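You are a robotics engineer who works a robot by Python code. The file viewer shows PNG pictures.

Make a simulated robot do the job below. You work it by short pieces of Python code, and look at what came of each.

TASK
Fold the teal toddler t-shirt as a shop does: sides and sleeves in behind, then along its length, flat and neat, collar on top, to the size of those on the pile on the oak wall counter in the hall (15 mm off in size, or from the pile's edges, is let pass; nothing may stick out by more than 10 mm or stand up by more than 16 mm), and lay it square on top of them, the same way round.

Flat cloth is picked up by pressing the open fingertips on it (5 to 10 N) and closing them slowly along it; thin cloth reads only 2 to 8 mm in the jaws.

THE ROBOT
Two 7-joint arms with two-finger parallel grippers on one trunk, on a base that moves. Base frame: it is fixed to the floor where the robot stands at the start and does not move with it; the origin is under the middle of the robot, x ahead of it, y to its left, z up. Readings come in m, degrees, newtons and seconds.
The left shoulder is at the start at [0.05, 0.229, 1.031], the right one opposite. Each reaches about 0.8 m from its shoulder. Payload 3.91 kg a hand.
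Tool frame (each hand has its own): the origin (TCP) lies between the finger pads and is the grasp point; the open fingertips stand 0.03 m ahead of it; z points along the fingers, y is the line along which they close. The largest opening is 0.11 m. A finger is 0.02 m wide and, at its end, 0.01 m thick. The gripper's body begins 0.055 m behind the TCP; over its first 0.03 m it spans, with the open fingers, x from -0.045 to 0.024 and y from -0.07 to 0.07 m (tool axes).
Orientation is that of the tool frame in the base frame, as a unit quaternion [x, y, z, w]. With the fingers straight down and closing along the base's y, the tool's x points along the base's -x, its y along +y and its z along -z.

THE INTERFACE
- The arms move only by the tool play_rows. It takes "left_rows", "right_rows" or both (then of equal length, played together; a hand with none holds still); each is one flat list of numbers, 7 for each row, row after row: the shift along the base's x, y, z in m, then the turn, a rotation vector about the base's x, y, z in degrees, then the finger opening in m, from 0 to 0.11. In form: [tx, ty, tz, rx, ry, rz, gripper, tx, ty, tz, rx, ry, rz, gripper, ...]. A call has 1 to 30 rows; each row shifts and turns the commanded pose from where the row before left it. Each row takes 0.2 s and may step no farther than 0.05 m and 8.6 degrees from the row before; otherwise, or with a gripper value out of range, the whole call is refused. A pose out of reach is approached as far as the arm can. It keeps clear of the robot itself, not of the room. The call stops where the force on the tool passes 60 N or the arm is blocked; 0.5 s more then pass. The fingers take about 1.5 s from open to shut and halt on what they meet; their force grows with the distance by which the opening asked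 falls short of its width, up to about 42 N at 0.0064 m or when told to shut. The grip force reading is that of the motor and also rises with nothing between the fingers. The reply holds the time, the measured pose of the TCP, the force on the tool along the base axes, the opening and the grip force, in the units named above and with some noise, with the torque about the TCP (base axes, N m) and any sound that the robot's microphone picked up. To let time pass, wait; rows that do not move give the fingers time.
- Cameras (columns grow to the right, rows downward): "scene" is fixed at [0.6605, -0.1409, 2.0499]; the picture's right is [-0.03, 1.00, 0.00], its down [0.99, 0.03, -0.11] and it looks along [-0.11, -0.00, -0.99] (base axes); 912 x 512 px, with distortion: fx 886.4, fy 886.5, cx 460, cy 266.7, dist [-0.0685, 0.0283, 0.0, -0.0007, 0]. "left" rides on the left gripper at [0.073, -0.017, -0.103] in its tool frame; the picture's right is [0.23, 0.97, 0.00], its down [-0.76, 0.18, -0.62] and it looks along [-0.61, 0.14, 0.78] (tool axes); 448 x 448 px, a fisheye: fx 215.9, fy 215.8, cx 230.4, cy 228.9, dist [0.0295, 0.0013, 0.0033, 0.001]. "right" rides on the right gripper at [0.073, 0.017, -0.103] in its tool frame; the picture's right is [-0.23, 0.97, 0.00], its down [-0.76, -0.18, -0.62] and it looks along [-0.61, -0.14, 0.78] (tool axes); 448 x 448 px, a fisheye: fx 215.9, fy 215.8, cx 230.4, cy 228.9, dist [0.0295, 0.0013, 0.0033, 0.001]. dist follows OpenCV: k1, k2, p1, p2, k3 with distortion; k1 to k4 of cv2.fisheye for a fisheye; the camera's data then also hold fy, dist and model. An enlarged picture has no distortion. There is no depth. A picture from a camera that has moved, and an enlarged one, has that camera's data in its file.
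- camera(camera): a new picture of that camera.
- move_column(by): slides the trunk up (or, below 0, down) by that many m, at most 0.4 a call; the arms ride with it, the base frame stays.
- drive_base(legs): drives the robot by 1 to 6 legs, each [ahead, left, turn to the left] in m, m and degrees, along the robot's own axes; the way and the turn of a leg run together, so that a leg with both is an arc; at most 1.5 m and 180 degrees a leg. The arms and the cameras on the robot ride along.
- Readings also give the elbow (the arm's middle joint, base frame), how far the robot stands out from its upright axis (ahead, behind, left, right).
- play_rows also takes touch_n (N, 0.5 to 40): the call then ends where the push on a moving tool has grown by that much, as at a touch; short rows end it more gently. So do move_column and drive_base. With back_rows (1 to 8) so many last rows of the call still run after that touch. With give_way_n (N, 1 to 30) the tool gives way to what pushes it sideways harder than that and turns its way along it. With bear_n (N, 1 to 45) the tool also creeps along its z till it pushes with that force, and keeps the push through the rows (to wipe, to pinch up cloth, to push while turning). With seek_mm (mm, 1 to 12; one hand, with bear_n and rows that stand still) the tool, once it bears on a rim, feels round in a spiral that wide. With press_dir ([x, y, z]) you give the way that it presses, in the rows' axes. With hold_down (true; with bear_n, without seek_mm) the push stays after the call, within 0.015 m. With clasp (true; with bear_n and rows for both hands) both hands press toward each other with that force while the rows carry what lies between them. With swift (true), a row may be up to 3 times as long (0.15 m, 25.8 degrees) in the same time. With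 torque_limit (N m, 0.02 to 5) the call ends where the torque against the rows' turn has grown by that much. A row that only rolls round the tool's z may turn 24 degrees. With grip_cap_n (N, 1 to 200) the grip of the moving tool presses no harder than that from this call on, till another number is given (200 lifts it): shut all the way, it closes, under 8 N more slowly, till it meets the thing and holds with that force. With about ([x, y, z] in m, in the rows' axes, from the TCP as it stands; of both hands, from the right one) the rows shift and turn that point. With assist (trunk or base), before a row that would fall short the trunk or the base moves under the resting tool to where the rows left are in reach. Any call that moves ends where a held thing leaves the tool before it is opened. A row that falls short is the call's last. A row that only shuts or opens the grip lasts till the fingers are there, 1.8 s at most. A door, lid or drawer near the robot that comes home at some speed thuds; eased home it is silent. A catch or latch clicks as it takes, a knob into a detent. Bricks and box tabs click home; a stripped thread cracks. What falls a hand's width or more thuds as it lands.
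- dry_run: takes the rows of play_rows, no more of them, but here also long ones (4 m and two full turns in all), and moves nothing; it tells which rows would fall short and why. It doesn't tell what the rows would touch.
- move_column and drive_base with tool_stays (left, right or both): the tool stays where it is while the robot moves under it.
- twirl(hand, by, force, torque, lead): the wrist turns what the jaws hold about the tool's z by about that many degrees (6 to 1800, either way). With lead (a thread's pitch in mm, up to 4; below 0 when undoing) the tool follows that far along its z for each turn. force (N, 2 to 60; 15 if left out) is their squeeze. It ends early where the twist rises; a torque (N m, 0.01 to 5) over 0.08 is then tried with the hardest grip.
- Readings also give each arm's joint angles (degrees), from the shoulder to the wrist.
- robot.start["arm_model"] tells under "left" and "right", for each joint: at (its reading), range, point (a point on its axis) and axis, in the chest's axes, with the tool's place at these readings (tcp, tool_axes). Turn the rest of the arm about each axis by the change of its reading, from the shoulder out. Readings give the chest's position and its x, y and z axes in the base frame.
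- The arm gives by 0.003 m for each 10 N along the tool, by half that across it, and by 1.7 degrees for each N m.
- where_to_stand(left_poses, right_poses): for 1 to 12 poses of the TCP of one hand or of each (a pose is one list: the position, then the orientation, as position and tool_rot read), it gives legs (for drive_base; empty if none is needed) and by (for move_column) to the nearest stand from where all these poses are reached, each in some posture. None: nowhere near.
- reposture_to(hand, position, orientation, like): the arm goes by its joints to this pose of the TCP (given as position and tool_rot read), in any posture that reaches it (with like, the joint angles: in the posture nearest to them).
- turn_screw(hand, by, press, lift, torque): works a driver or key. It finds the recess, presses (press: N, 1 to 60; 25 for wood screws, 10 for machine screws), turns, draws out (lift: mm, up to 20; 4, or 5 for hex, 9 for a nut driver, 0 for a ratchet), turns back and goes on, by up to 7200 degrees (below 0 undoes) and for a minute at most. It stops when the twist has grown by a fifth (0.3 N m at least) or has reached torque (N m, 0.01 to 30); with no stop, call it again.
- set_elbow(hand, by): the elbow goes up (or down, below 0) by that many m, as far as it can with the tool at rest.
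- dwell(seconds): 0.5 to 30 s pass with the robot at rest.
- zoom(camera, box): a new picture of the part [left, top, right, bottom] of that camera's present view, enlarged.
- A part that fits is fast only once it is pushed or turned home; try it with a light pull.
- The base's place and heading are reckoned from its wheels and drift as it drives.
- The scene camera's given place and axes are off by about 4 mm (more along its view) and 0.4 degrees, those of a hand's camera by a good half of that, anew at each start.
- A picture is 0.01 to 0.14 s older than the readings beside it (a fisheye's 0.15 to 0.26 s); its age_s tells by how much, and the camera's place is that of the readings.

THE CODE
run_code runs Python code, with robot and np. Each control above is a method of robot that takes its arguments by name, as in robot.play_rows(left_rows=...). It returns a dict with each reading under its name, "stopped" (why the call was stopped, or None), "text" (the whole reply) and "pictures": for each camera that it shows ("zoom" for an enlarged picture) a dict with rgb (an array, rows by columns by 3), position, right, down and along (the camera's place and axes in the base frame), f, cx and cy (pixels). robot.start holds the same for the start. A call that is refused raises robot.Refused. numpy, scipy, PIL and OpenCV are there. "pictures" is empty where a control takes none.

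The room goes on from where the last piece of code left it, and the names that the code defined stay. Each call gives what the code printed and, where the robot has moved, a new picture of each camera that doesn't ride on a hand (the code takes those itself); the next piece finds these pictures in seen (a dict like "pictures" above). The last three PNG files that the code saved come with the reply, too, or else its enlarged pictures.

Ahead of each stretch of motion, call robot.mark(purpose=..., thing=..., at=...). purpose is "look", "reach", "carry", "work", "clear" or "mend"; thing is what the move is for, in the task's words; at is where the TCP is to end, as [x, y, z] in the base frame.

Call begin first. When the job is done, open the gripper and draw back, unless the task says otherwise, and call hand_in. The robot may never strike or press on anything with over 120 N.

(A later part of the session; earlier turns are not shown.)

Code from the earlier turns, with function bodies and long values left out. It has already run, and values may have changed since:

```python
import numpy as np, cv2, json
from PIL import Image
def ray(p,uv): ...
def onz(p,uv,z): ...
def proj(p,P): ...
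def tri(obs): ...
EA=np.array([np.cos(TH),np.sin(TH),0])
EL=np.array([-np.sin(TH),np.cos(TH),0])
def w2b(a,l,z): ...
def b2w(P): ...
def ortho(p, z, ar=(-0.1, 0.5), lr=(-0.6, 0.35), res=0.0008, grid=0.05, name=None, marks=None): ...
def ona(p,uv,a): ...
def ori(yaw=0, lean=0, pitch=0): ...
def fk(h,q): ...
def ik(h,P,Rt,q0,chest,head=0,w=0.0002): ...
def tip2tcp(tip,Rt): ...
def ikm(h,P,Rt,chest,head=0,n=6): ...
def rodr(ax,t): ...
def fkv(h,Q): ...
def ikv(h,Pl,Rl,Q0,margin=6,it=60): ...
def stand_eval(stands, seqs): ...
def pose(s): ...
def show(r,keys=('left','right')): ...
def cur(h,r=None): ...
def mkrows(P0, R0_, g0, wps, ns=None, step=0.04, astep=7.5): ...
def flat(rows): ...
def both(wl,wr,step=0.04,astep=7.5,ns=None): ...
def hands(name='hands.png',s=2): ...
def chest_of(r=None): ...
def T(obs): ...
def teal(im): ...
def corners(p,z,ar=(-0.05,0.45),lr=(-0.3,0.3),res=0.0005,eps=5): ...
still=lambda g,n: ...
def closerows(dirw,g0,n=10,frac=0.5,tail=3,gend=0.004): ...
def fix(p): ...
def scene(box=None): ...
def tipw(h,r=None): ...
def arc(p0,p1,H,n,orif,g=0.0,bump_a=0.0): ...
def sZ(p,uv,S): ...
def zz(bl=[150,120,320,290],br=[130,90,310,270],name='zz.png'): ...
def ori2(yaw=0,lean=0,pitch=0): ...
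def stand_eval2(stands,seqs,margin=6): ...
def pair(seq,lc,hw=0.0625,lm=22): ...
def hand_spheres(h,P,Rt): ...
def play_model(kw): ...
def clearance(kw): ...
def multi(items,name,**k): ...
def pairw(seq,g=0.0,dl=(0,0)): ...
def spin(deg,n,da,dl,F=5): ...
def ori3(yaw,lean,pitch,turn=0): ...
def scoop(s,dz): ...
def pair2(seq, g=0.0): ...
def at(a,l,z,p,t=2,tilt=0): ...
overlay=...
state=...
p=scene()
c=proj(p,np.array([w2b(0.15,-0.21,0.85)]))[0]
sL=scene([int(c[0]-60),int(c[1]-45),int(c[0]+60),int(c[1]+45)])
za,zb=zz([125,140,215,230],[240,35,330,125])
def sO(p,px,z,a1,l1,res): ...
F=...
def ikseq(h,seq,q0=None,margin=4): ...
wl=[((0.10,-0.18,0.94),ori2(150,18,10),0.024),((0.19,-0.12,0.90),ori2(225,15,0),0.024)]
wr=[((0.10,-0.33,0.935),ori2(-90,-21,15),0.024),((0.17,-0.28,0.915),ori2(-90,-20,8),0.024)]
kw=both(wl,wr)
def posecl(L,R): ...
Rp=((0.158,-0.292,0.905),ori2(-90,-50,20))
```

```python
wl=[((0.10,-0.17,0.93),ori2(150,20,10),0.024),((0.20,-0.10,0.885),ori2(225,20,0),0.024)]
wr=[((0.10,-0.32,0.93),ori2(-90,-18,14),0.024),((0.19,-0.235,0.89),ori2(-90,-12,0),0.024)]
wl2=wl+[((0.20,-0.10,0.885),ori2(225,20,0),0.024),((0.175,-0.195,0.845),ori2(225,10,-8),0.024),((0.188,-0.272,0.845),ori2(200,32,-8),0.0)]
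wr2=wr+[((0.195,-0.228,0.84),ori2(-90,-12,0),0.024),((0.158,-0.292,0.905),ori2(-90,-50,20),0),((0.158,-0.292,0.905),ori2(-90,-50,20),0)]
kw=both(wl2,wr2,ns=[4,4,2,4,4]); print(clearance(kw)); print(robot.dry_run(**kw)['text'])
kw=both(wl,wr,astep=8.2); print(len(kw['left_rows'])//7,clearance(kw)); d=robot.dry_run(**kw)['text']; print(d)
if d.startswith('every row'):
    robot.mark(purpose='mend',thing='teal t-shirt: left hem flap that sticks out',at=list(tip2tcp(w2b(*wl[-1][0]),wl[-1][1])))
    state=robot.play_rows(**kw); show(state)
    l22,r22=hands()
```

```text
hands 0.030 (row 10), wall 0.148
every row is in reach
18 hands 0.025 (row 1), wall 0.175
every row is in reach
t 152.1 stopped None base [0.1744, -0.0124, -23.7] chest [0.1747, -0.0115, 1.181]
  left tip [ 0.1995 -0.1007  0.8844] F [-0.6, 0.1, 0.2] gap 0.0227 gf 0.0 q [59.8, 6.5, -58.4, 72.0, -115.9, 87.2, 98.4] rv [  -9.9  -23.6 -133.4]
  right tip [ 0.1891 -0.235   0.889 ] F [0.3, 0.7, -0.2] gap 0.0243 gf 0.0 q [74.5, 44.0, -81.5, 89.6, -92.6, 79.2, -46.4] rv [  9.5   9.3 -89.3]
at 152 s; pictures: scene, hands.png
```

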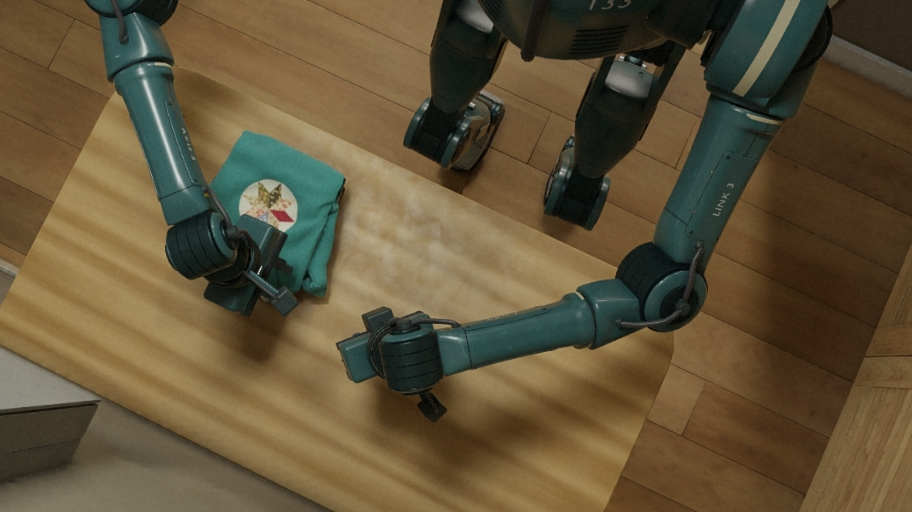

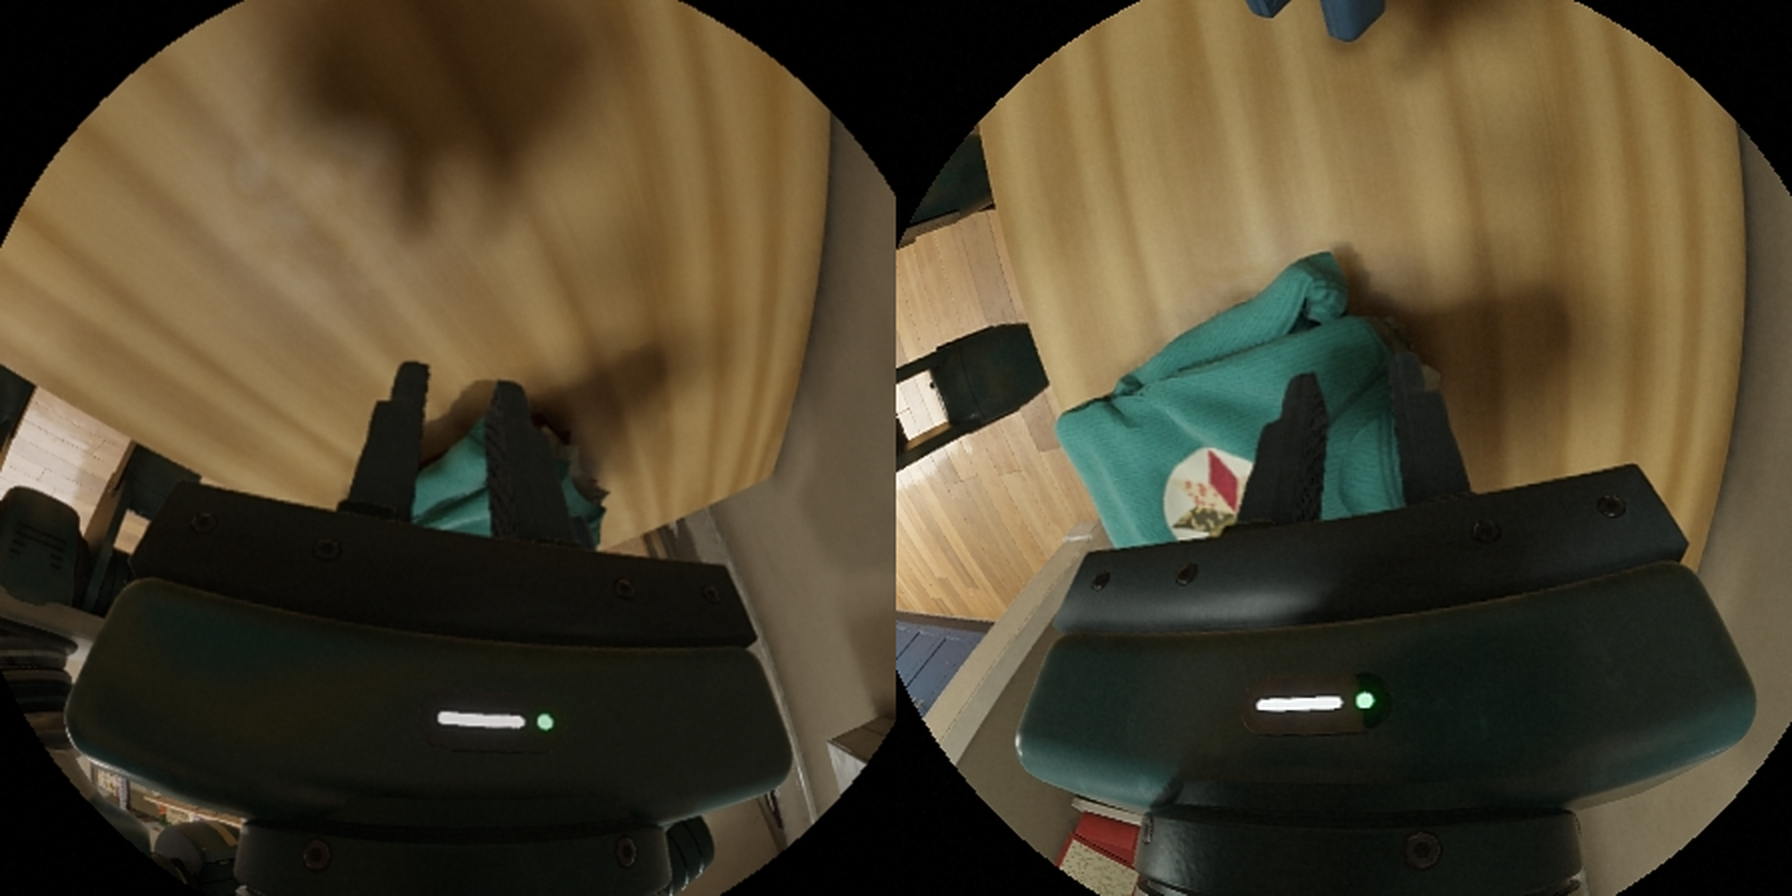

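```python
robot.mark(purpose='look',thing='teal t-shirt: left hem flap',at=state['left_position'])
state=robot.play_rows(left_rows=still(0.08,1)); show(state)
za,zb=zz([205,180,305,280],[165,110,275,220])
l22z,r22z=za,zb
```

```text
t 153.0 stopped None base [0.1744, -0.0124, -23.7] chest [0.1749, -0.0115, 1.181]
  left tip [ 0.1996 -0.1005  0.8843] F [-0.4, 0.1, -0.2] gap 0.0803 gf 0.1 q [59.8, 6.5, -58.4, 72.0, -115.9, 87.2, 98.4] rv [  -9.8  -23.6 -133.3]
  right tip [ 0.1896 -0.2356  0.8891] F [0.2, 0.6, -0.2] gap 0.0243 gf 0.0 q [74.5, 44.1, -81.4, 89.6, -92.6, 79.1, -46.5] rv [  9.5   9.3 -89.3]
at 153 s; pictures: scene, zz.png
```

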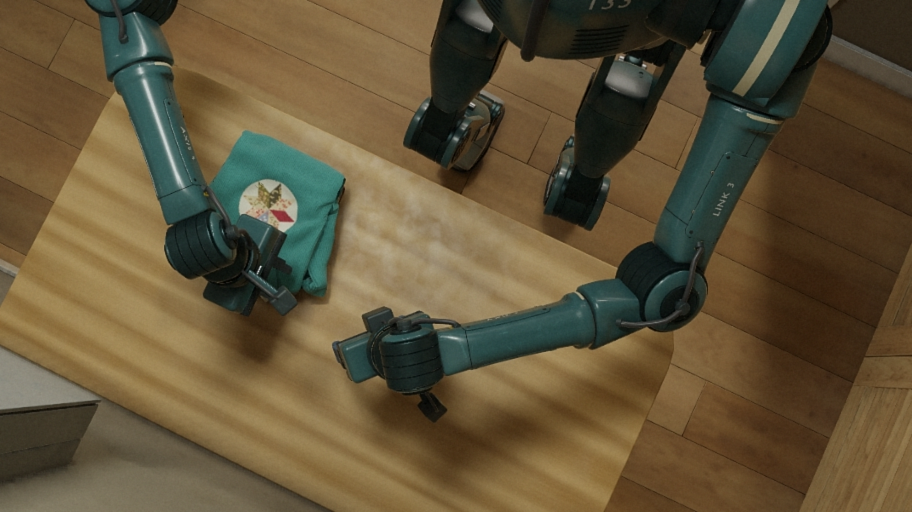

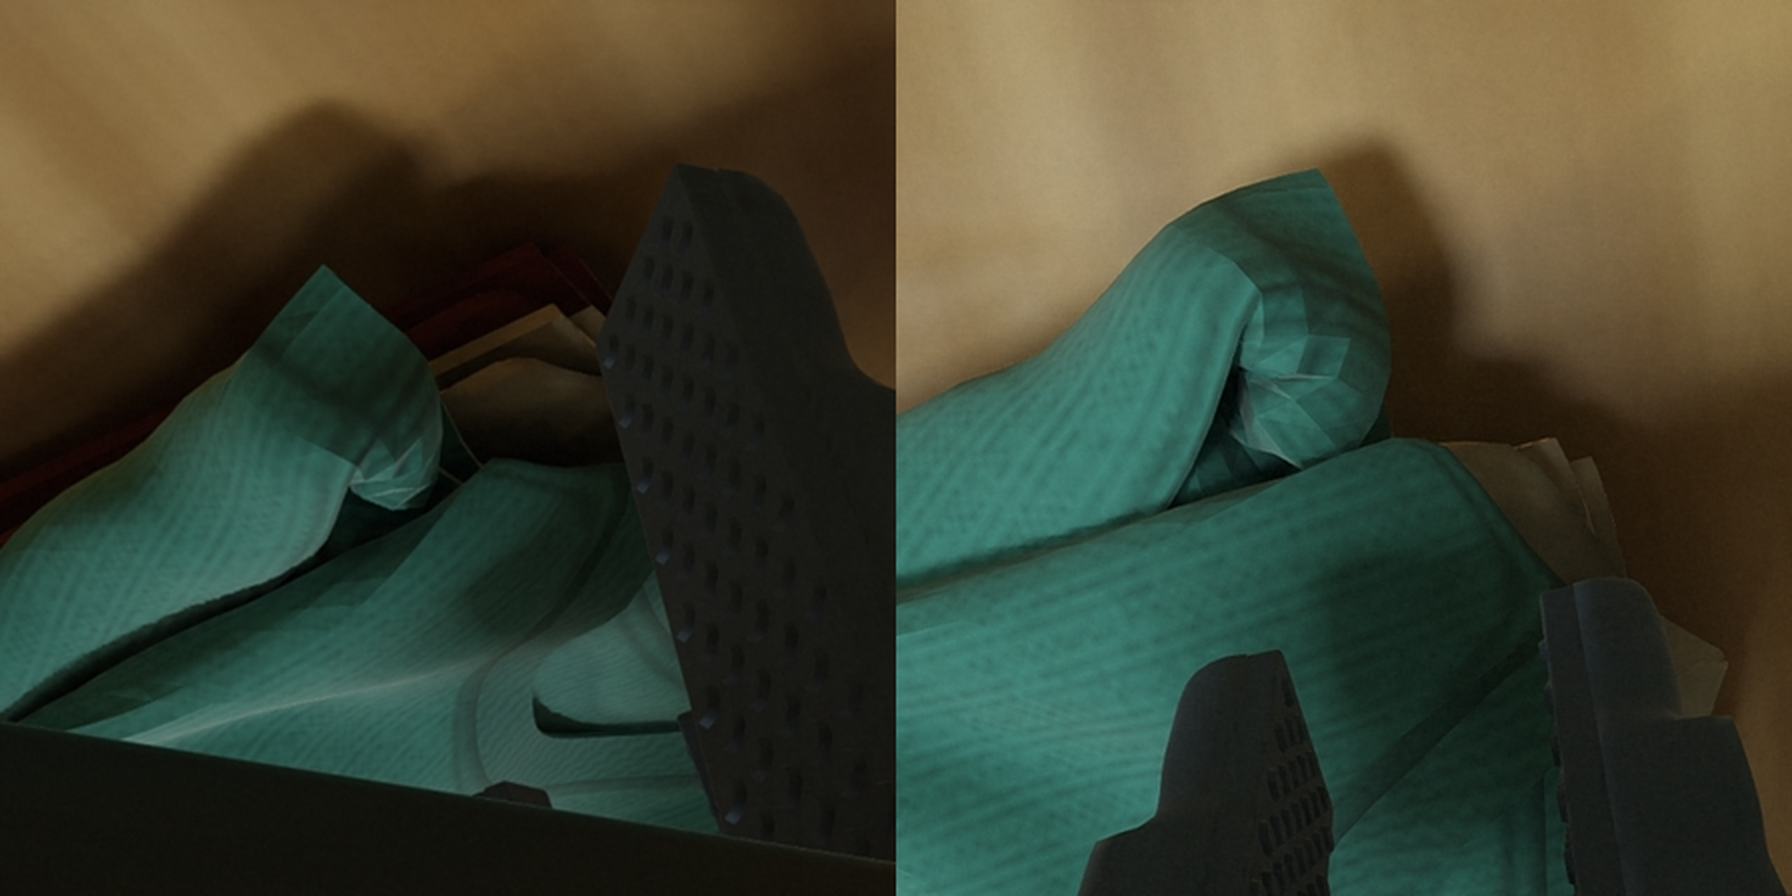

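```python
za=robot.zoom(camera='left',box=[218,200,278,260])['pictures']['zoom']; zb=robot.zoom(camera='right',box=[185,122,240,177])['pictures']['zoom']
def enh(im,g=0.6):
    x=im.astype(float)/255; m=np.percentile(x[...,1],99.5); return np.uint8(np.clip((x/m)**g,0,1)*255)
A=np.hstack([enh(za['rgb']),enh(zb['rgb'],0.9)]); Image.fromarray(A).resize((1792,896),Image.LANCZOS).save('zz.png')
l23z,r23z=za,zb
for k,(a_,b_) in {'tip':((323,265),(1320-896,170)),'notch':((350,487),(1240-896,370)),'shoulder':((484,460),(1425-896,440)),'seam in':((322,548),(1175-896,503))}.items():
    print(k,T([(l22z,sZ(l22z,a_,896)),(r22z,sZ(r22z,b_,896))]))
print(b2w(l22z['position']),b2w(r22z['position']))
```

```text
tip (array([ 0.1816, -0.1837,  0.8323]), [array([11.2, -4.9]), array([-14.1,  -0.2])])
notch (array([ 0.1706, -0.2017,  0.8551]), [array([ 9.9, -4.7]), array([-13.8,  -0.1])])
shoulder (array([ 0.188 , -0.2133,  0.8534]), [array([13.5, -5. ]), array([-17.7,  -0.1])])
seam in (array([ 0.1594, -0.2141,  0.8546]), [array([ 8.5, -4.3]), array([-12.2,  -0. ])])
[0.2396 0.0054 0.9875] [ 0.2058 -0.1909  1.0349]
at 153 s; pictures: zz.png
```

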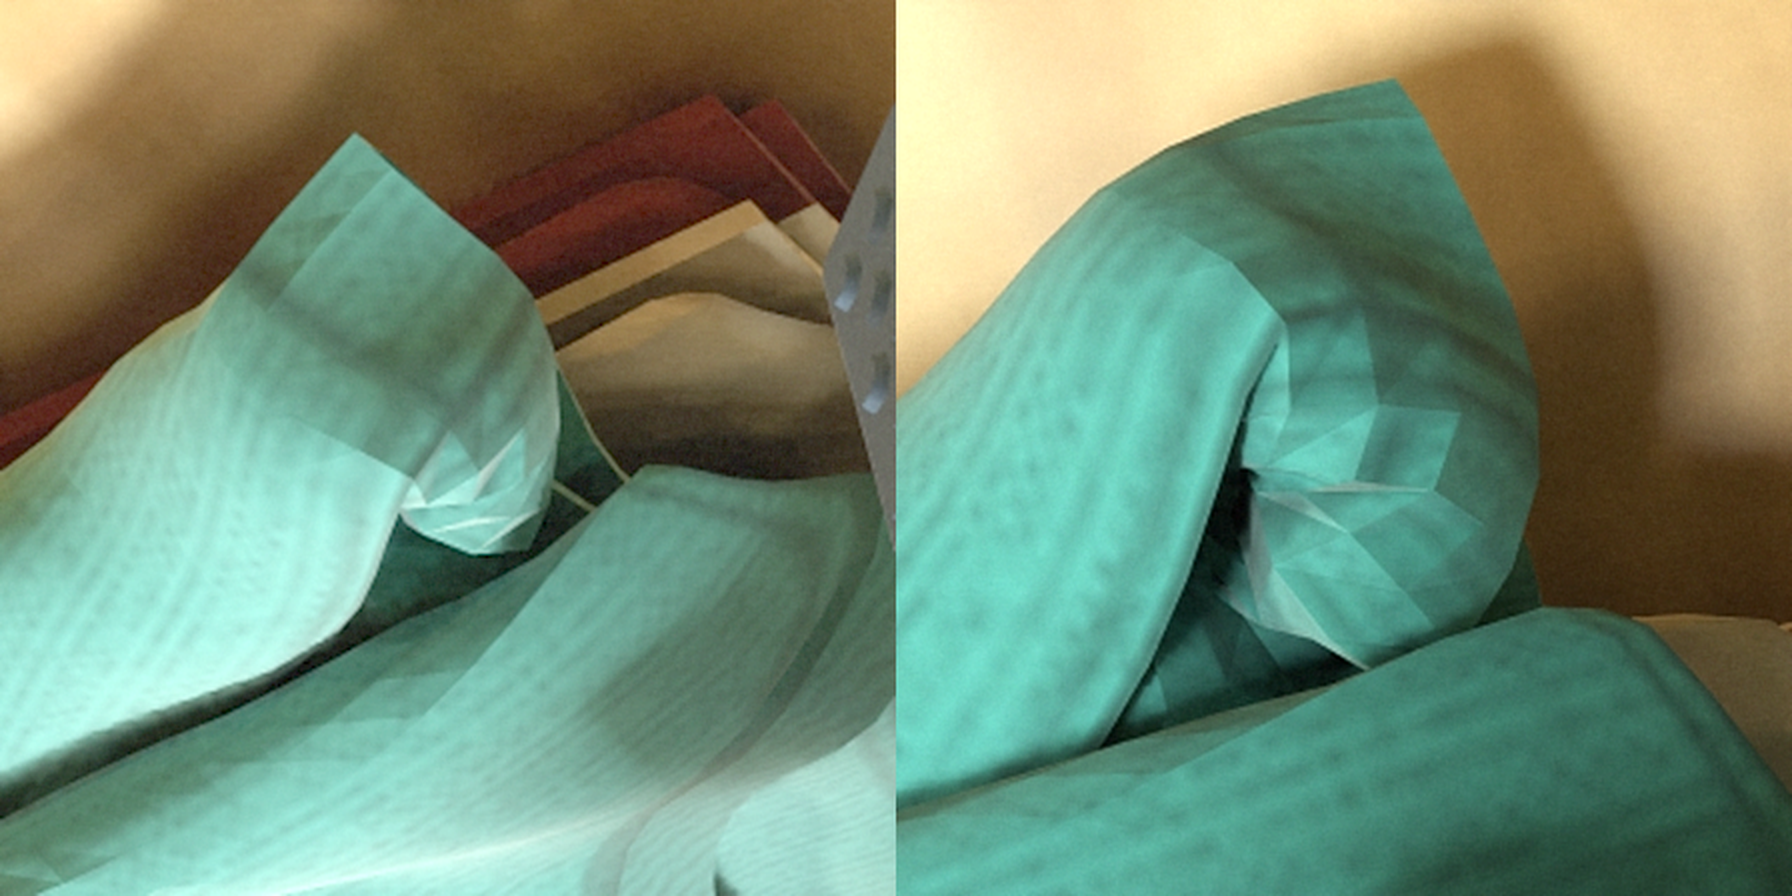

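```python
r=robot.zoom(camera='right',box=[150,110,300,260])['pictures']['zoom']
ortho(r,0.85,(0.12,0.24),(-0.28,-0.16),0.00013,0.01,'o_r.png')
for uv in [(1425-896,440),(1470-896,480),(1560-896,580)]:
    print([np.round(b2w(onz(r22z,sZ(r22z,uv,896),z)[0]),4) for z in (0.845,0.855)])
for le in (-4,-8,-12): print(le,posecl(((0.20,-0.10,0.885),ori2(225,20,0)),((0.195,-0.23,0.84),ori2(-90,le,0))))
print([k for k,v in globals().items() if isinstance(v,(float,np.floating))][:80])
```

```text
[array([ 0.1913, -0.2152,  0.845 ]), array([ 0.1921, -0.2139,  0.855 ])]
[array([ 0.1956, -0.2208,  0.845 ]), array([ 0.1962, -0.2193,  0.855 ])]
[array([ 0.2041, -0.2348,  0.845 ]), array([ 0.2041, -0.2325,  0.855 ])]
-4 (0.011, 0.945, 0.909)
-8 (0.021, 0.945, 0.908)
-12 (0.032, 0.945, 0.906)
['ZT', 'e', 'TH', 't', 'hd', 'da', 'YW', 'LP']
at 153 s; pictures: o_r.png
```

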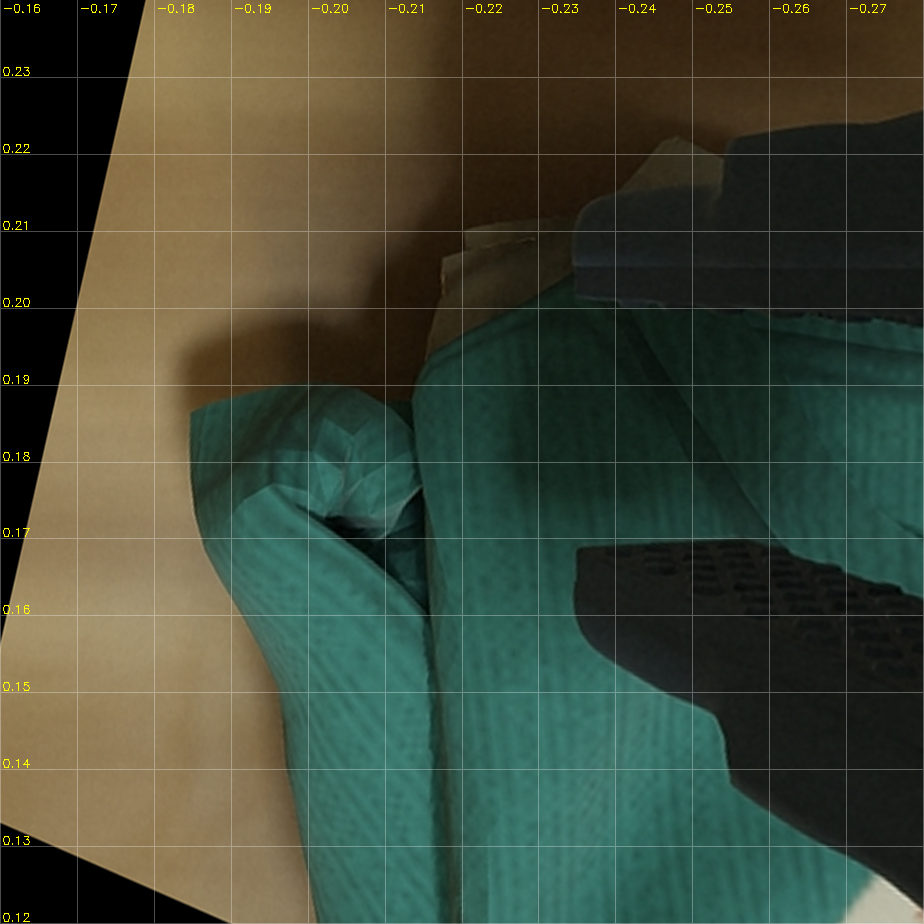

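```python
RP=ori3(-90,-7,0,22)
tipR=(0.1915,-0.2305)
print(posecl(((0.20,-0.10,0.885),ori2(225,20,0)),((*tipR,0.84),RP)))
robot.mark(purpose='mend',thing='teal t-shirt: left shoulder, to lift it off the hem flap',at=list(tip2tcp(w2b(*tipR,0.843),RP)))
kw=both(None,[((*tipR,0.858),RP,0.023)],ns=[4])
state=robot.play_rows(**kw); show(state)
state=robot.play_rows(right_rows=[0,0,-0.003,0,0,0,0.023]*9,touch_n=2.5); show(state)
za,zb=zz([225,205,305,285],[185,135,285,235])
```

```text
(0.032, 0.945, 0.908)
t 154.3 stopped None base [0.1744, -0.0124, -23.7] chest [0.1748, -0.0114, 1.181]
  left tip [ 0.1996 -0.1005  0.8844] F [-0.4, 0.1, -0.1] gap 0.0803 gf 0.0 q [59.8, 6.5, -58.4, 72.0, -115.9, 87.2, 98.4] rv [  -9.8  -23.6 -133.3]
  right tip [ 0.1914 -0.2307  0.8581] F [0.3, 0.4, 0.1] gap 0.0243 gf 0.0 q [74.0, 38.5, -84.9, 84.2, -95.6, 81.3, -66.9] rv [  4.   6. -68.]
t 156.1 stopped stopped in row 6 (right hand): the force on the tool changed by as much as was asked; the commanded pose now lies on the row's line, as far along as the tool got base [0.1744, -0.0124, -23.7] chest [0.1747, -0.0114, 1.1809]
  left tip [ 0.1995 -0.1005  0.8844] F [-0.6, 0.0, -0.1] gap 0.0803 gf 0.1 q [59.7, 6.5, -58.4, 72.0, -115.9, 87.2, 98.4] rv [  -9.8  -23.6 -133.3]
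  right tip [ 0.1911 -0.2302  0.8474] F [0.3, 0.6, 2.1] gap 0.0243 gf 0.1 q [73.0, 38.1, -85.2, 83.3, -96.1, 80.2, -67.2] rv [  3.9   6.2 -68.2]
at 157 s; pictures: scene, zz.png
```

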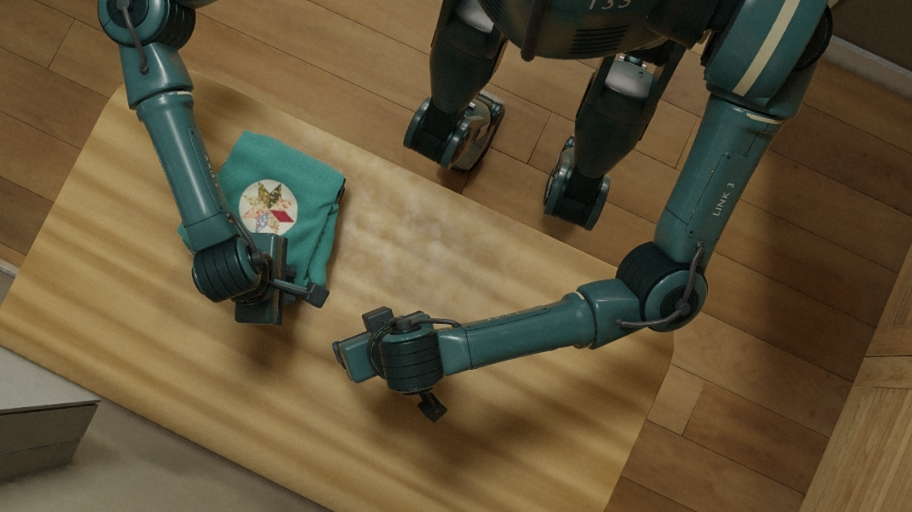

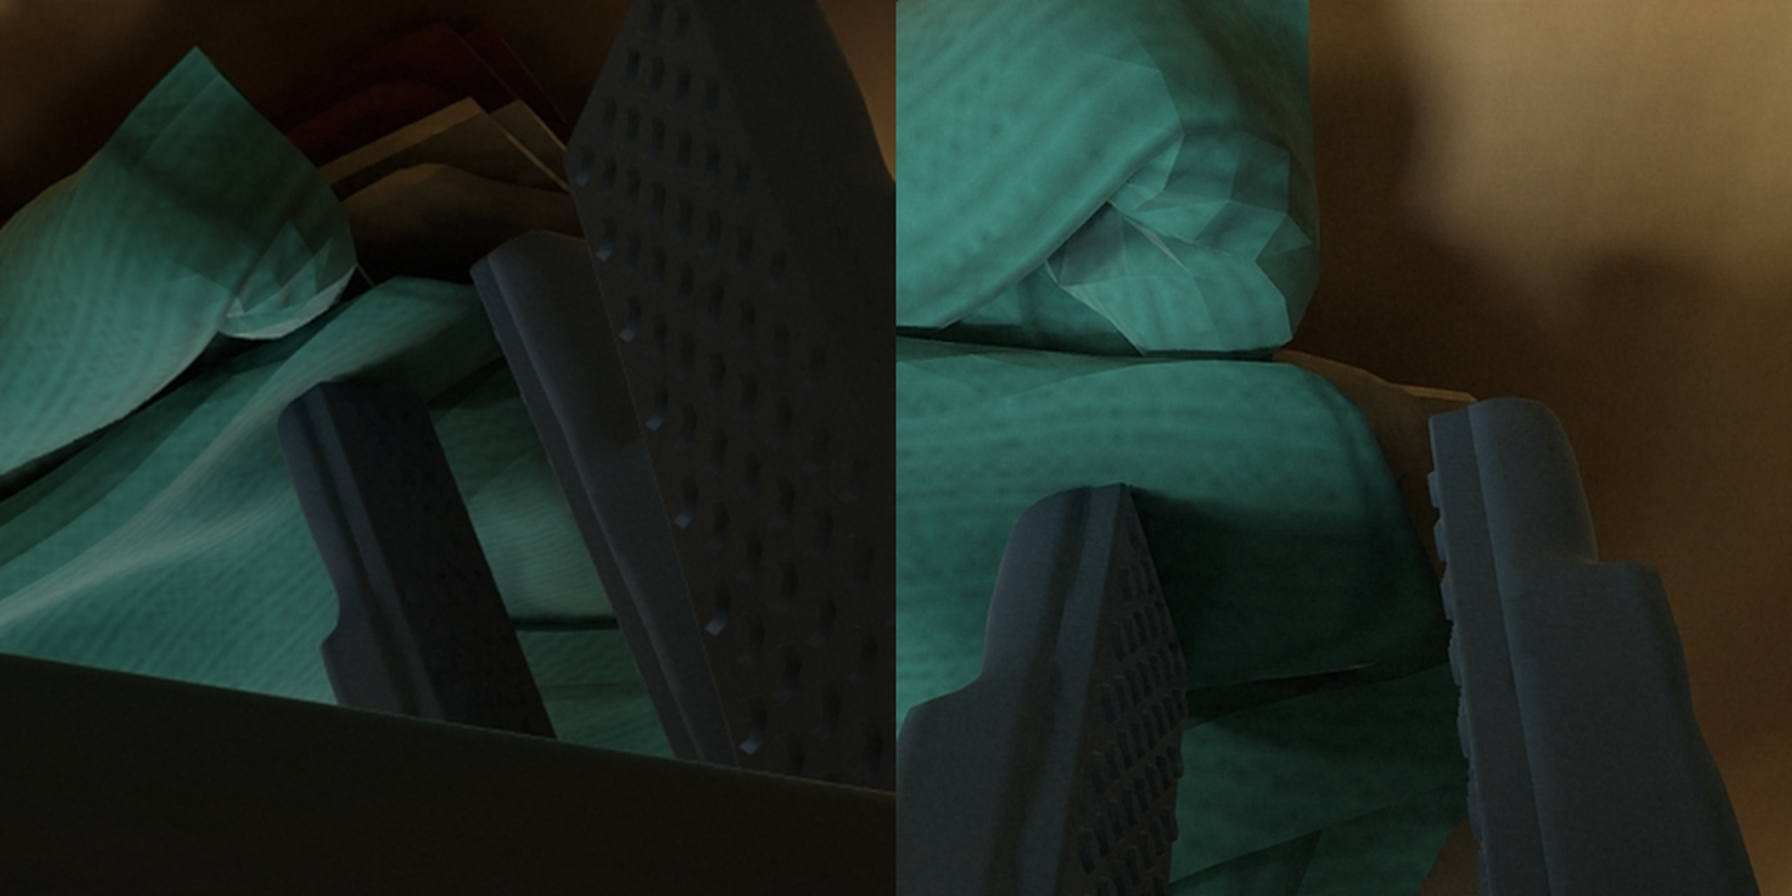

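```python
state=robot.play_rows(right_rows=closerows((0.927,0.375),0.023,n=8,frac=0.22,tail=2),bear_n=5); show(state)
t=tipw('right'); print(t)
kw=both(None,[((t[0]-0.004,t[1]-0.008,0.866),ori3(-90,-16,4,18),0.0)],ns=[4])
state=robot.play_rows(**kw); show(state)
za,zb=zz([215,200,305,290],[175,125,295,245])
```

```text
t 171.8 stopped None base [0.1744, -0.0124, -23.7] chest [0.1745, -0.0113, 1.181]
  left tip [ 0.1994 -0.1005  0.8846] F [-0.8, 0.2, -0.2] gap 0.0803 gf 0.0 q [59.8, 6.5, -58.4, 72.0, -115.9, 87.2, 98.4] rv [  -9.8  -23.6 -133.3]
  right tip [ 0.1949 -0.228   0.8453] F [-0.8, -0.1, 4.6] gap 0.0 gf 32.4 q [72.9, 37.2, -85.3, 82.1, -96.3, 80.2, -67.5] rv [  3.8   6.1 -68.2]
[ 0.1949 -0.228   0.8453]
t 173.1 stopped None base [0.1744, -0.0124, -23.7] chest [0.1749, -0.0116, 1.181]
  left tip [ 0.1997 -0.1005  0.8844] F [-0.9, 0.2, 0.0] gap 0.0803 gf 0.1 q [59.8, 6.5, -58.4, 72.0, -115.9, 87.2, 98.4] rv [  -9.8  -23.6 -133.3]
  right tip [ 0.1914 -0.2365  0.864 ] F [0.4, 0.4, -0.2] gap 0.0 gf 32.3 q [70.4, 44.4, -80.1, 85.7, -89.7, 75.2, -70.1] rv [ 13.8  11.5 -71. ]
at 173 s; pictures: scene, zz.png
```

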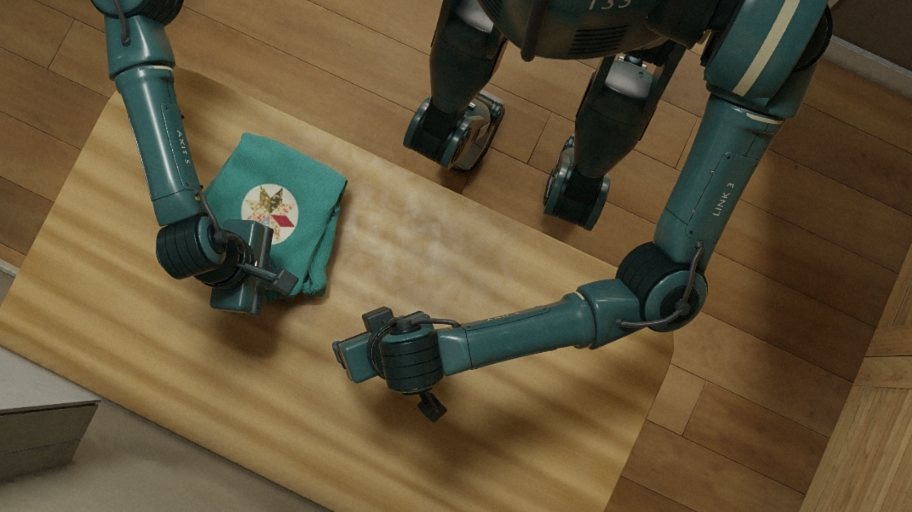

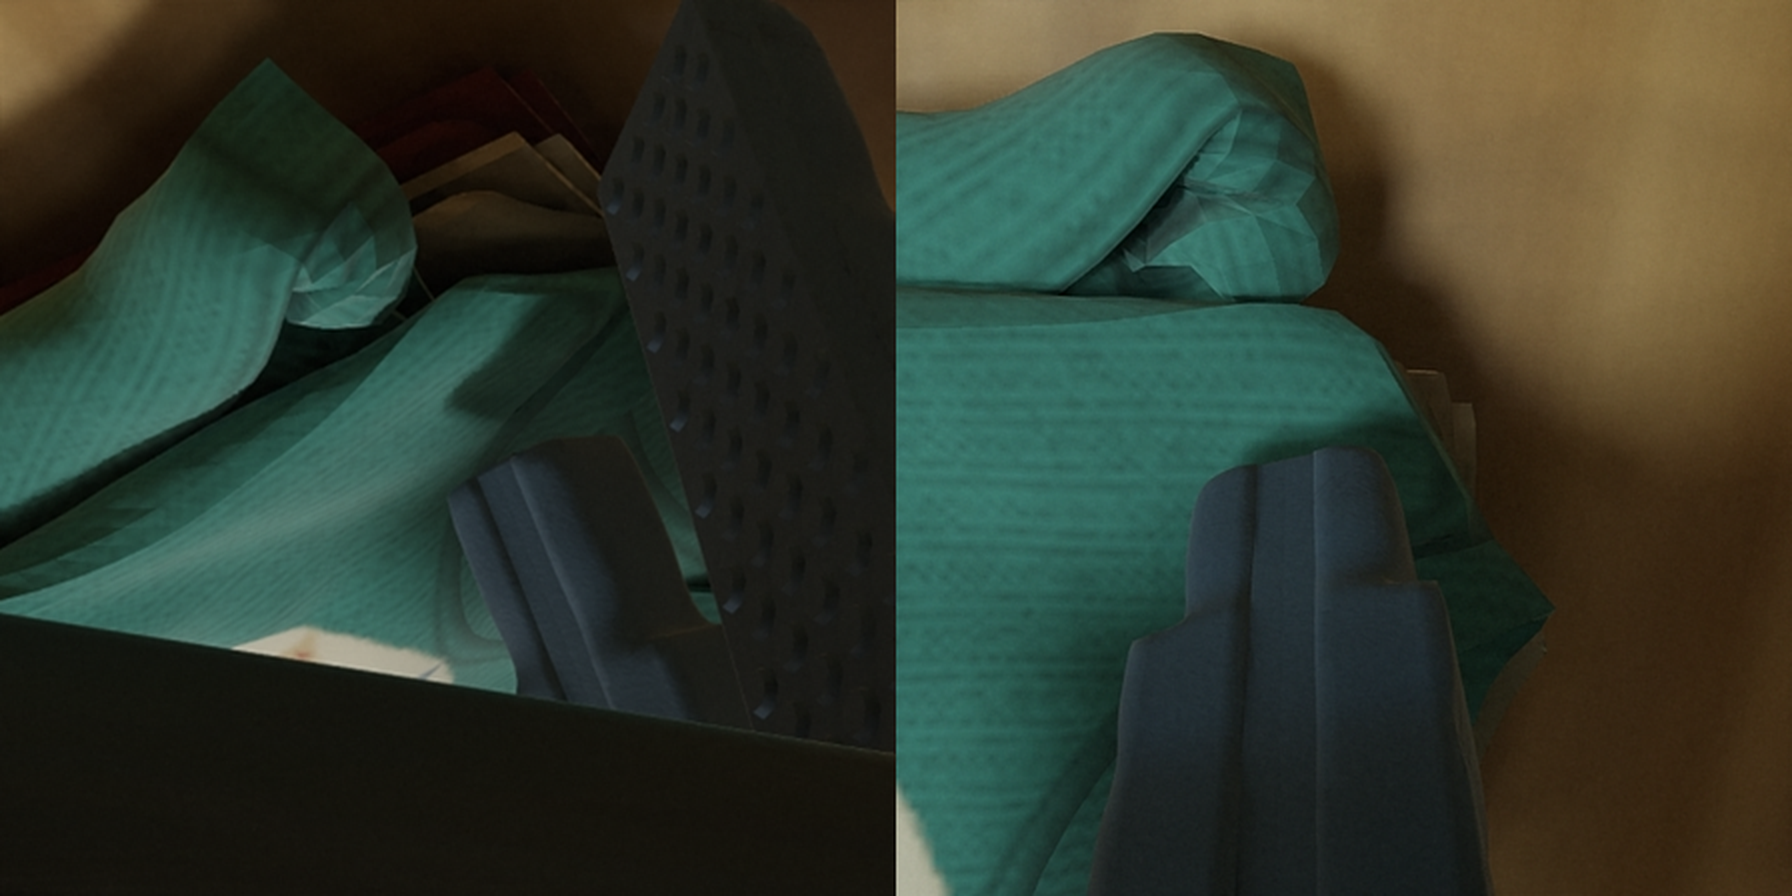

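```python
s=scene([170,115,370,315]); overlay(s,0.852,'ov.png')
r=robot.zoom(camera='right',box=[150,110,310,270])['pictures']['zoom']
ortho(r,0.852,(0.12,0.24),(-0.28,-0.16),0.00013,0.01,'o_r.png')
```

```text
at 173 s; pictures: ov.png, o_r.png
```

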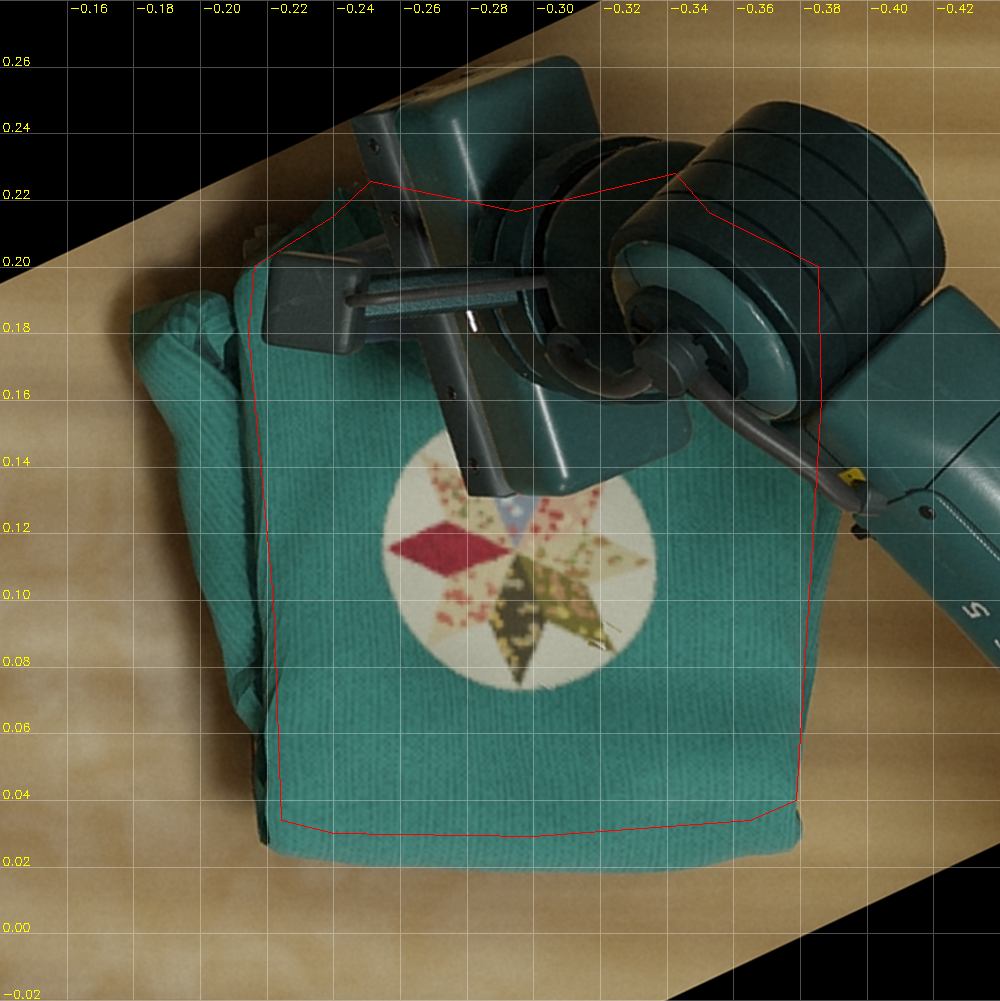

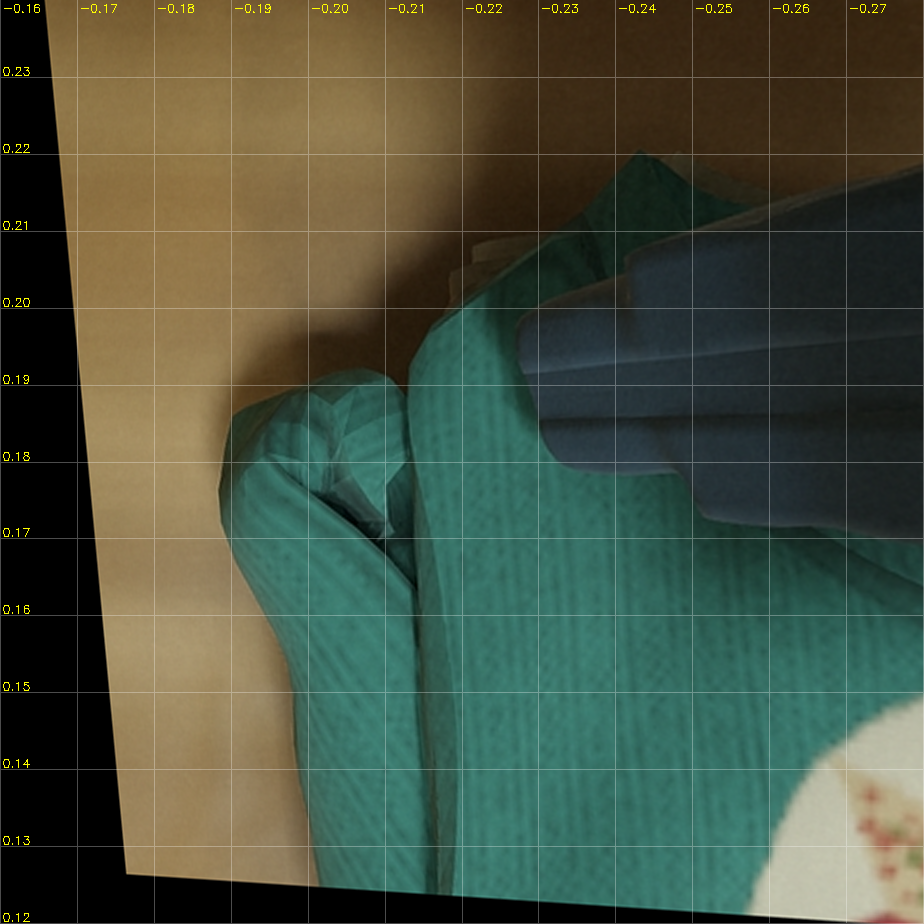

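```python
RP=ori3(0,0,8,0); tipR=(0.174,-0.2385)
Lh=((0.20,-0.09,0.885),ori2(225,26,0),0.08)
wr=[((0.178,-0.240,0.868),ori3(-15,-3,7,0),0.025),((*tipR,0.857),RP,0.025)]
wl=[Lh,Lh]
kw=both(wl,wr); print(len(kw['left_rows'])//7,clearance(kw),robot.dry_run(**kw)['text'])
print(posecl(Lh[:2],((*tipR,0.845),RP)), posecl(((0.20,-0.10,0.885),ori2(225,20,0)),((*tipR,0.845),RP)))
for Rp in [((0.145,-0.305,0.91),ori2(0,-45,22)),((0.145,-0.305,0.91),ori2(0,-55,22))]:
  for y,le,pi in [(180,10,0),(180,30,0),(180,40,0),(200,35,0)]:
    print(y,le,pi,posecl(((0.185,-0.268,0.848),ori2(y,le,pi)),Rp),posecl(((0.18,-0.203,0.845),ori2(y,le,pi)),Rp))
print(state['right_torque'],state['left_torque'])
```

```text
11 hands 0.069 (row 1), wall 0.175 every row is in reach
(0.074, 0.937, 0.915) (0.061, 0.945, 0.915)
180 10 0 (0.013, 0.916, 0.919) (0.055, 0.913, 0.919)
180 30 0 (0.04, 0.887, 0.919) (0.093, 0.884, 0.919)
180 40 0 (0.055, 0.869, 0.919) (0.112, 0.866, 0.919)
200 35 0 (0.058, 0.88, 0.919) (0.11, 0.877, 0.919)
180 10 0 (0.015, 0.916, 0.9) (0.059, 0.913, 0.9)
180 30 0 (0.043, 0.887, 0.9) (0.097, 0.884, 0.9)
180 40 0 (0.059, 0.869, 0.9) (0.115, 0.866, 0.9)
200 35 0 (0.06, 0.88, 0.9) (0.113, 0.877, 0.9)
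[-0.06, 0.05, 0.0] [-0.03, -0.12, 0.04]
at 173 s; pictures: scene
```

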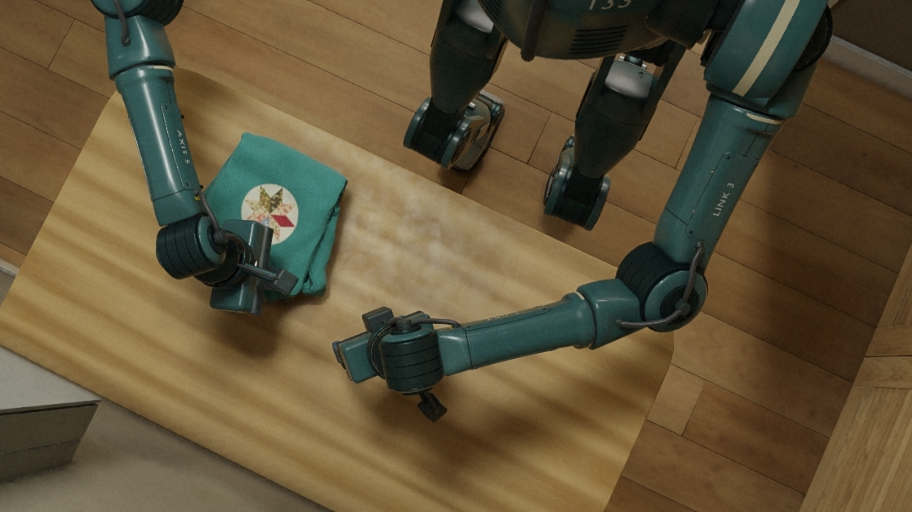

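```python
RP=ori3(0,0,1,0); tipR=(0.174,-0.2385)
wr=[((0.178,-0.240,0.867),ori3(-15,-3,2,0),0.026),((*tipR,0.850),RP,0.026)]
kw=both(None,wr,astep=8.2); print(robot.dry_run(**kw)['text'])
robot.mark(purpose='mend',thing='teal t-shirt: left shoulder, to lift it off the hem flap',at=list(tip2tcp(w2b(*tipR,0.845),RP)))
state=robot.play_rows(**kw); show(state)
tq0=np.array(robot.dwell(seconds=0.5)['right_torque'])
state=robot.play_rows(right_rows=still(0.026,6),bear_n=8); show(state)
tq=np.array(state['right_torque']); print(tq0,tq,(tq-tq0)@EA,(tq-tq0)@EL)
za,zb=zz([215,200,305,290],[175,135,285,245])
```

```text
every row is in reach
t 175.5 stopped None base [0.1744, -0.0124, -23.7] chest [0.1749, -0.0114, 1.181]
  left tip [ 0.1997 -0.1005  0.8844] F [-1.0, 0.1, -0.1] gap 0.0803 gf 0.0 q [59.8, 6.5, -58.4, 72.0, -115.9, 87.2, 98.4] rv [  -9.8  -23.6 -133.3]
  right tip [ 0.174  -0.238   0.8493] F [0.5, 0.3, 1.1] gap 0.0259 gf 0.1 q [74.8, 40.1, -88.9, 92.2, -103.0, 81.5, -127.4] rv [-0.3 -1.   0.4]
t 177.6 stopped None base [0.1744, -0.0124, -23.7] chest [0.1744, -0.0111, 1.181]
  left tip [ 0.1992 -0.1005  0.8846] F [-0.9, 0.2, 0.0] gap 0.0803 gf 0.1 q [59.7, 6.5, -58.4, 72.0, -115.9, 87.2, 98.4] rv [  -9.8  -23.6 -133.3]
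  right tip [ 0.1744 -0.2375  0.8469] F [-1.0, 0.2, 7.9] gap 0.0259 gf 0.0 q [74.6, 39.9, -89.0, 91.8, -103.1, 81.1, -127.4] rv [-0.1 -1.   0.2]
[-0.04  0.04 -0.01] [-0.03  0.1  -0.02] -0.014754343391663531 0.05901109515235991
at 178 s; pictures: scene, zz.png
```

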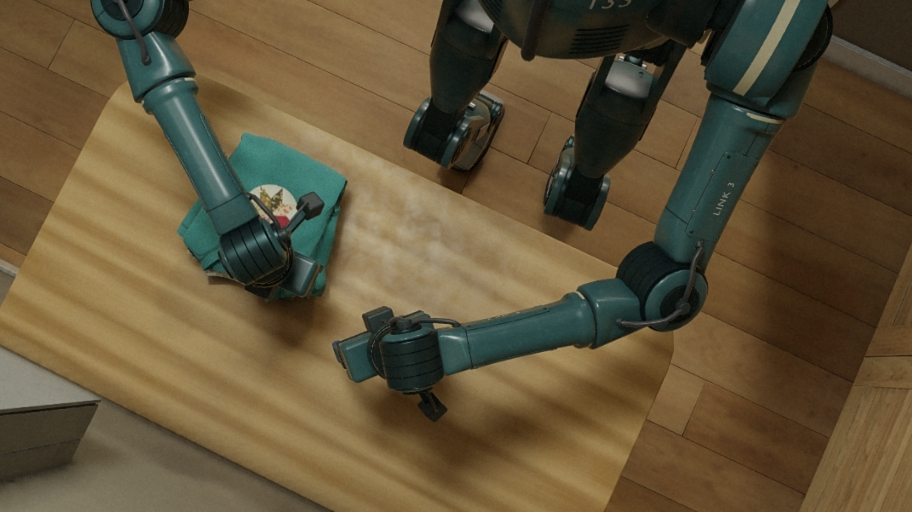

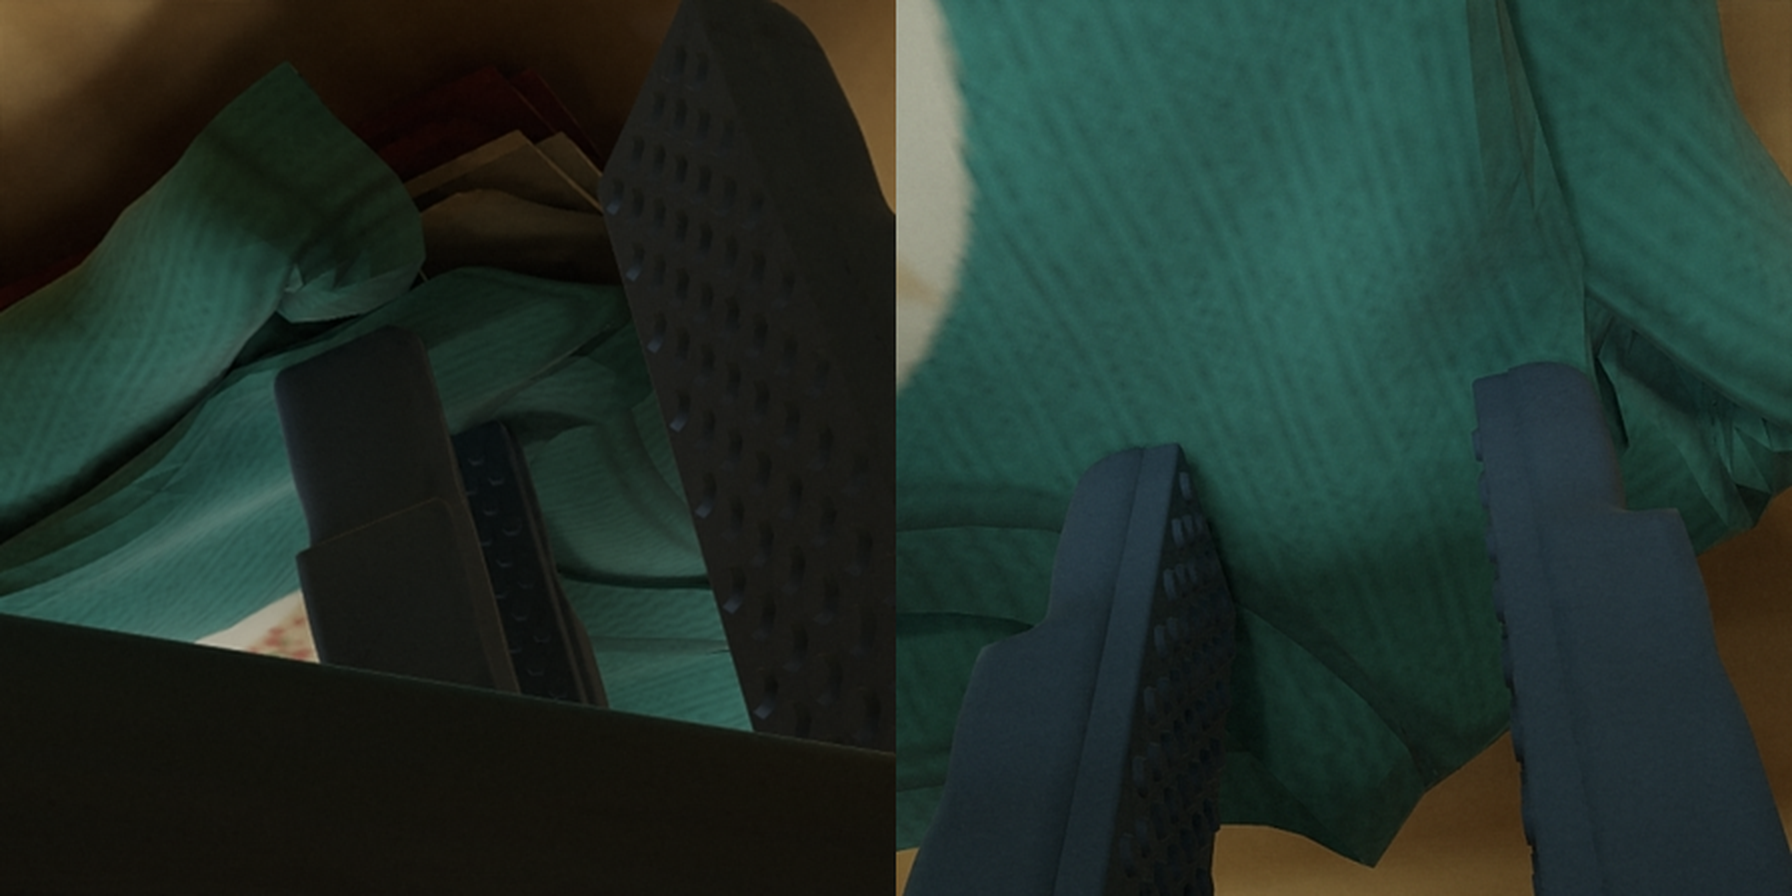

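```python
state=robot.play_rows(right_rows=closerows((0,-1),0.026,n=6,frac=0.3,tail=2),bear_n=8); show(state)
za,zb=zz([215,200,305,290],[175,135,285,245])
```

```text
t 184.2 stopped None base [0.1744, -0.0124, -23.7] chest [0.1746, -0.0108, 1.1811]
  left tip [ 0.1992 -0.1003  0.8847] F [-0.9, 0.1, -0.1] gap 0.0803 gf 0.1 q [59.8, 6.5, -58.4, 72.0, -115.9, 87.2, 98.4] rv [  -9.9  -23.6 -133.4]
  right tip [ 0.1749 -0.2421  0.8467] F [1.5, 2.8, 8.1] gap 0.0042 gf 9.9 q [74.4, 41.0, -88.8, 92.4, -103.1, 80.3, -128.2] rv [ 0.4 -1.4  0.5]
at 184 s; pictures: scene, zz.png
```

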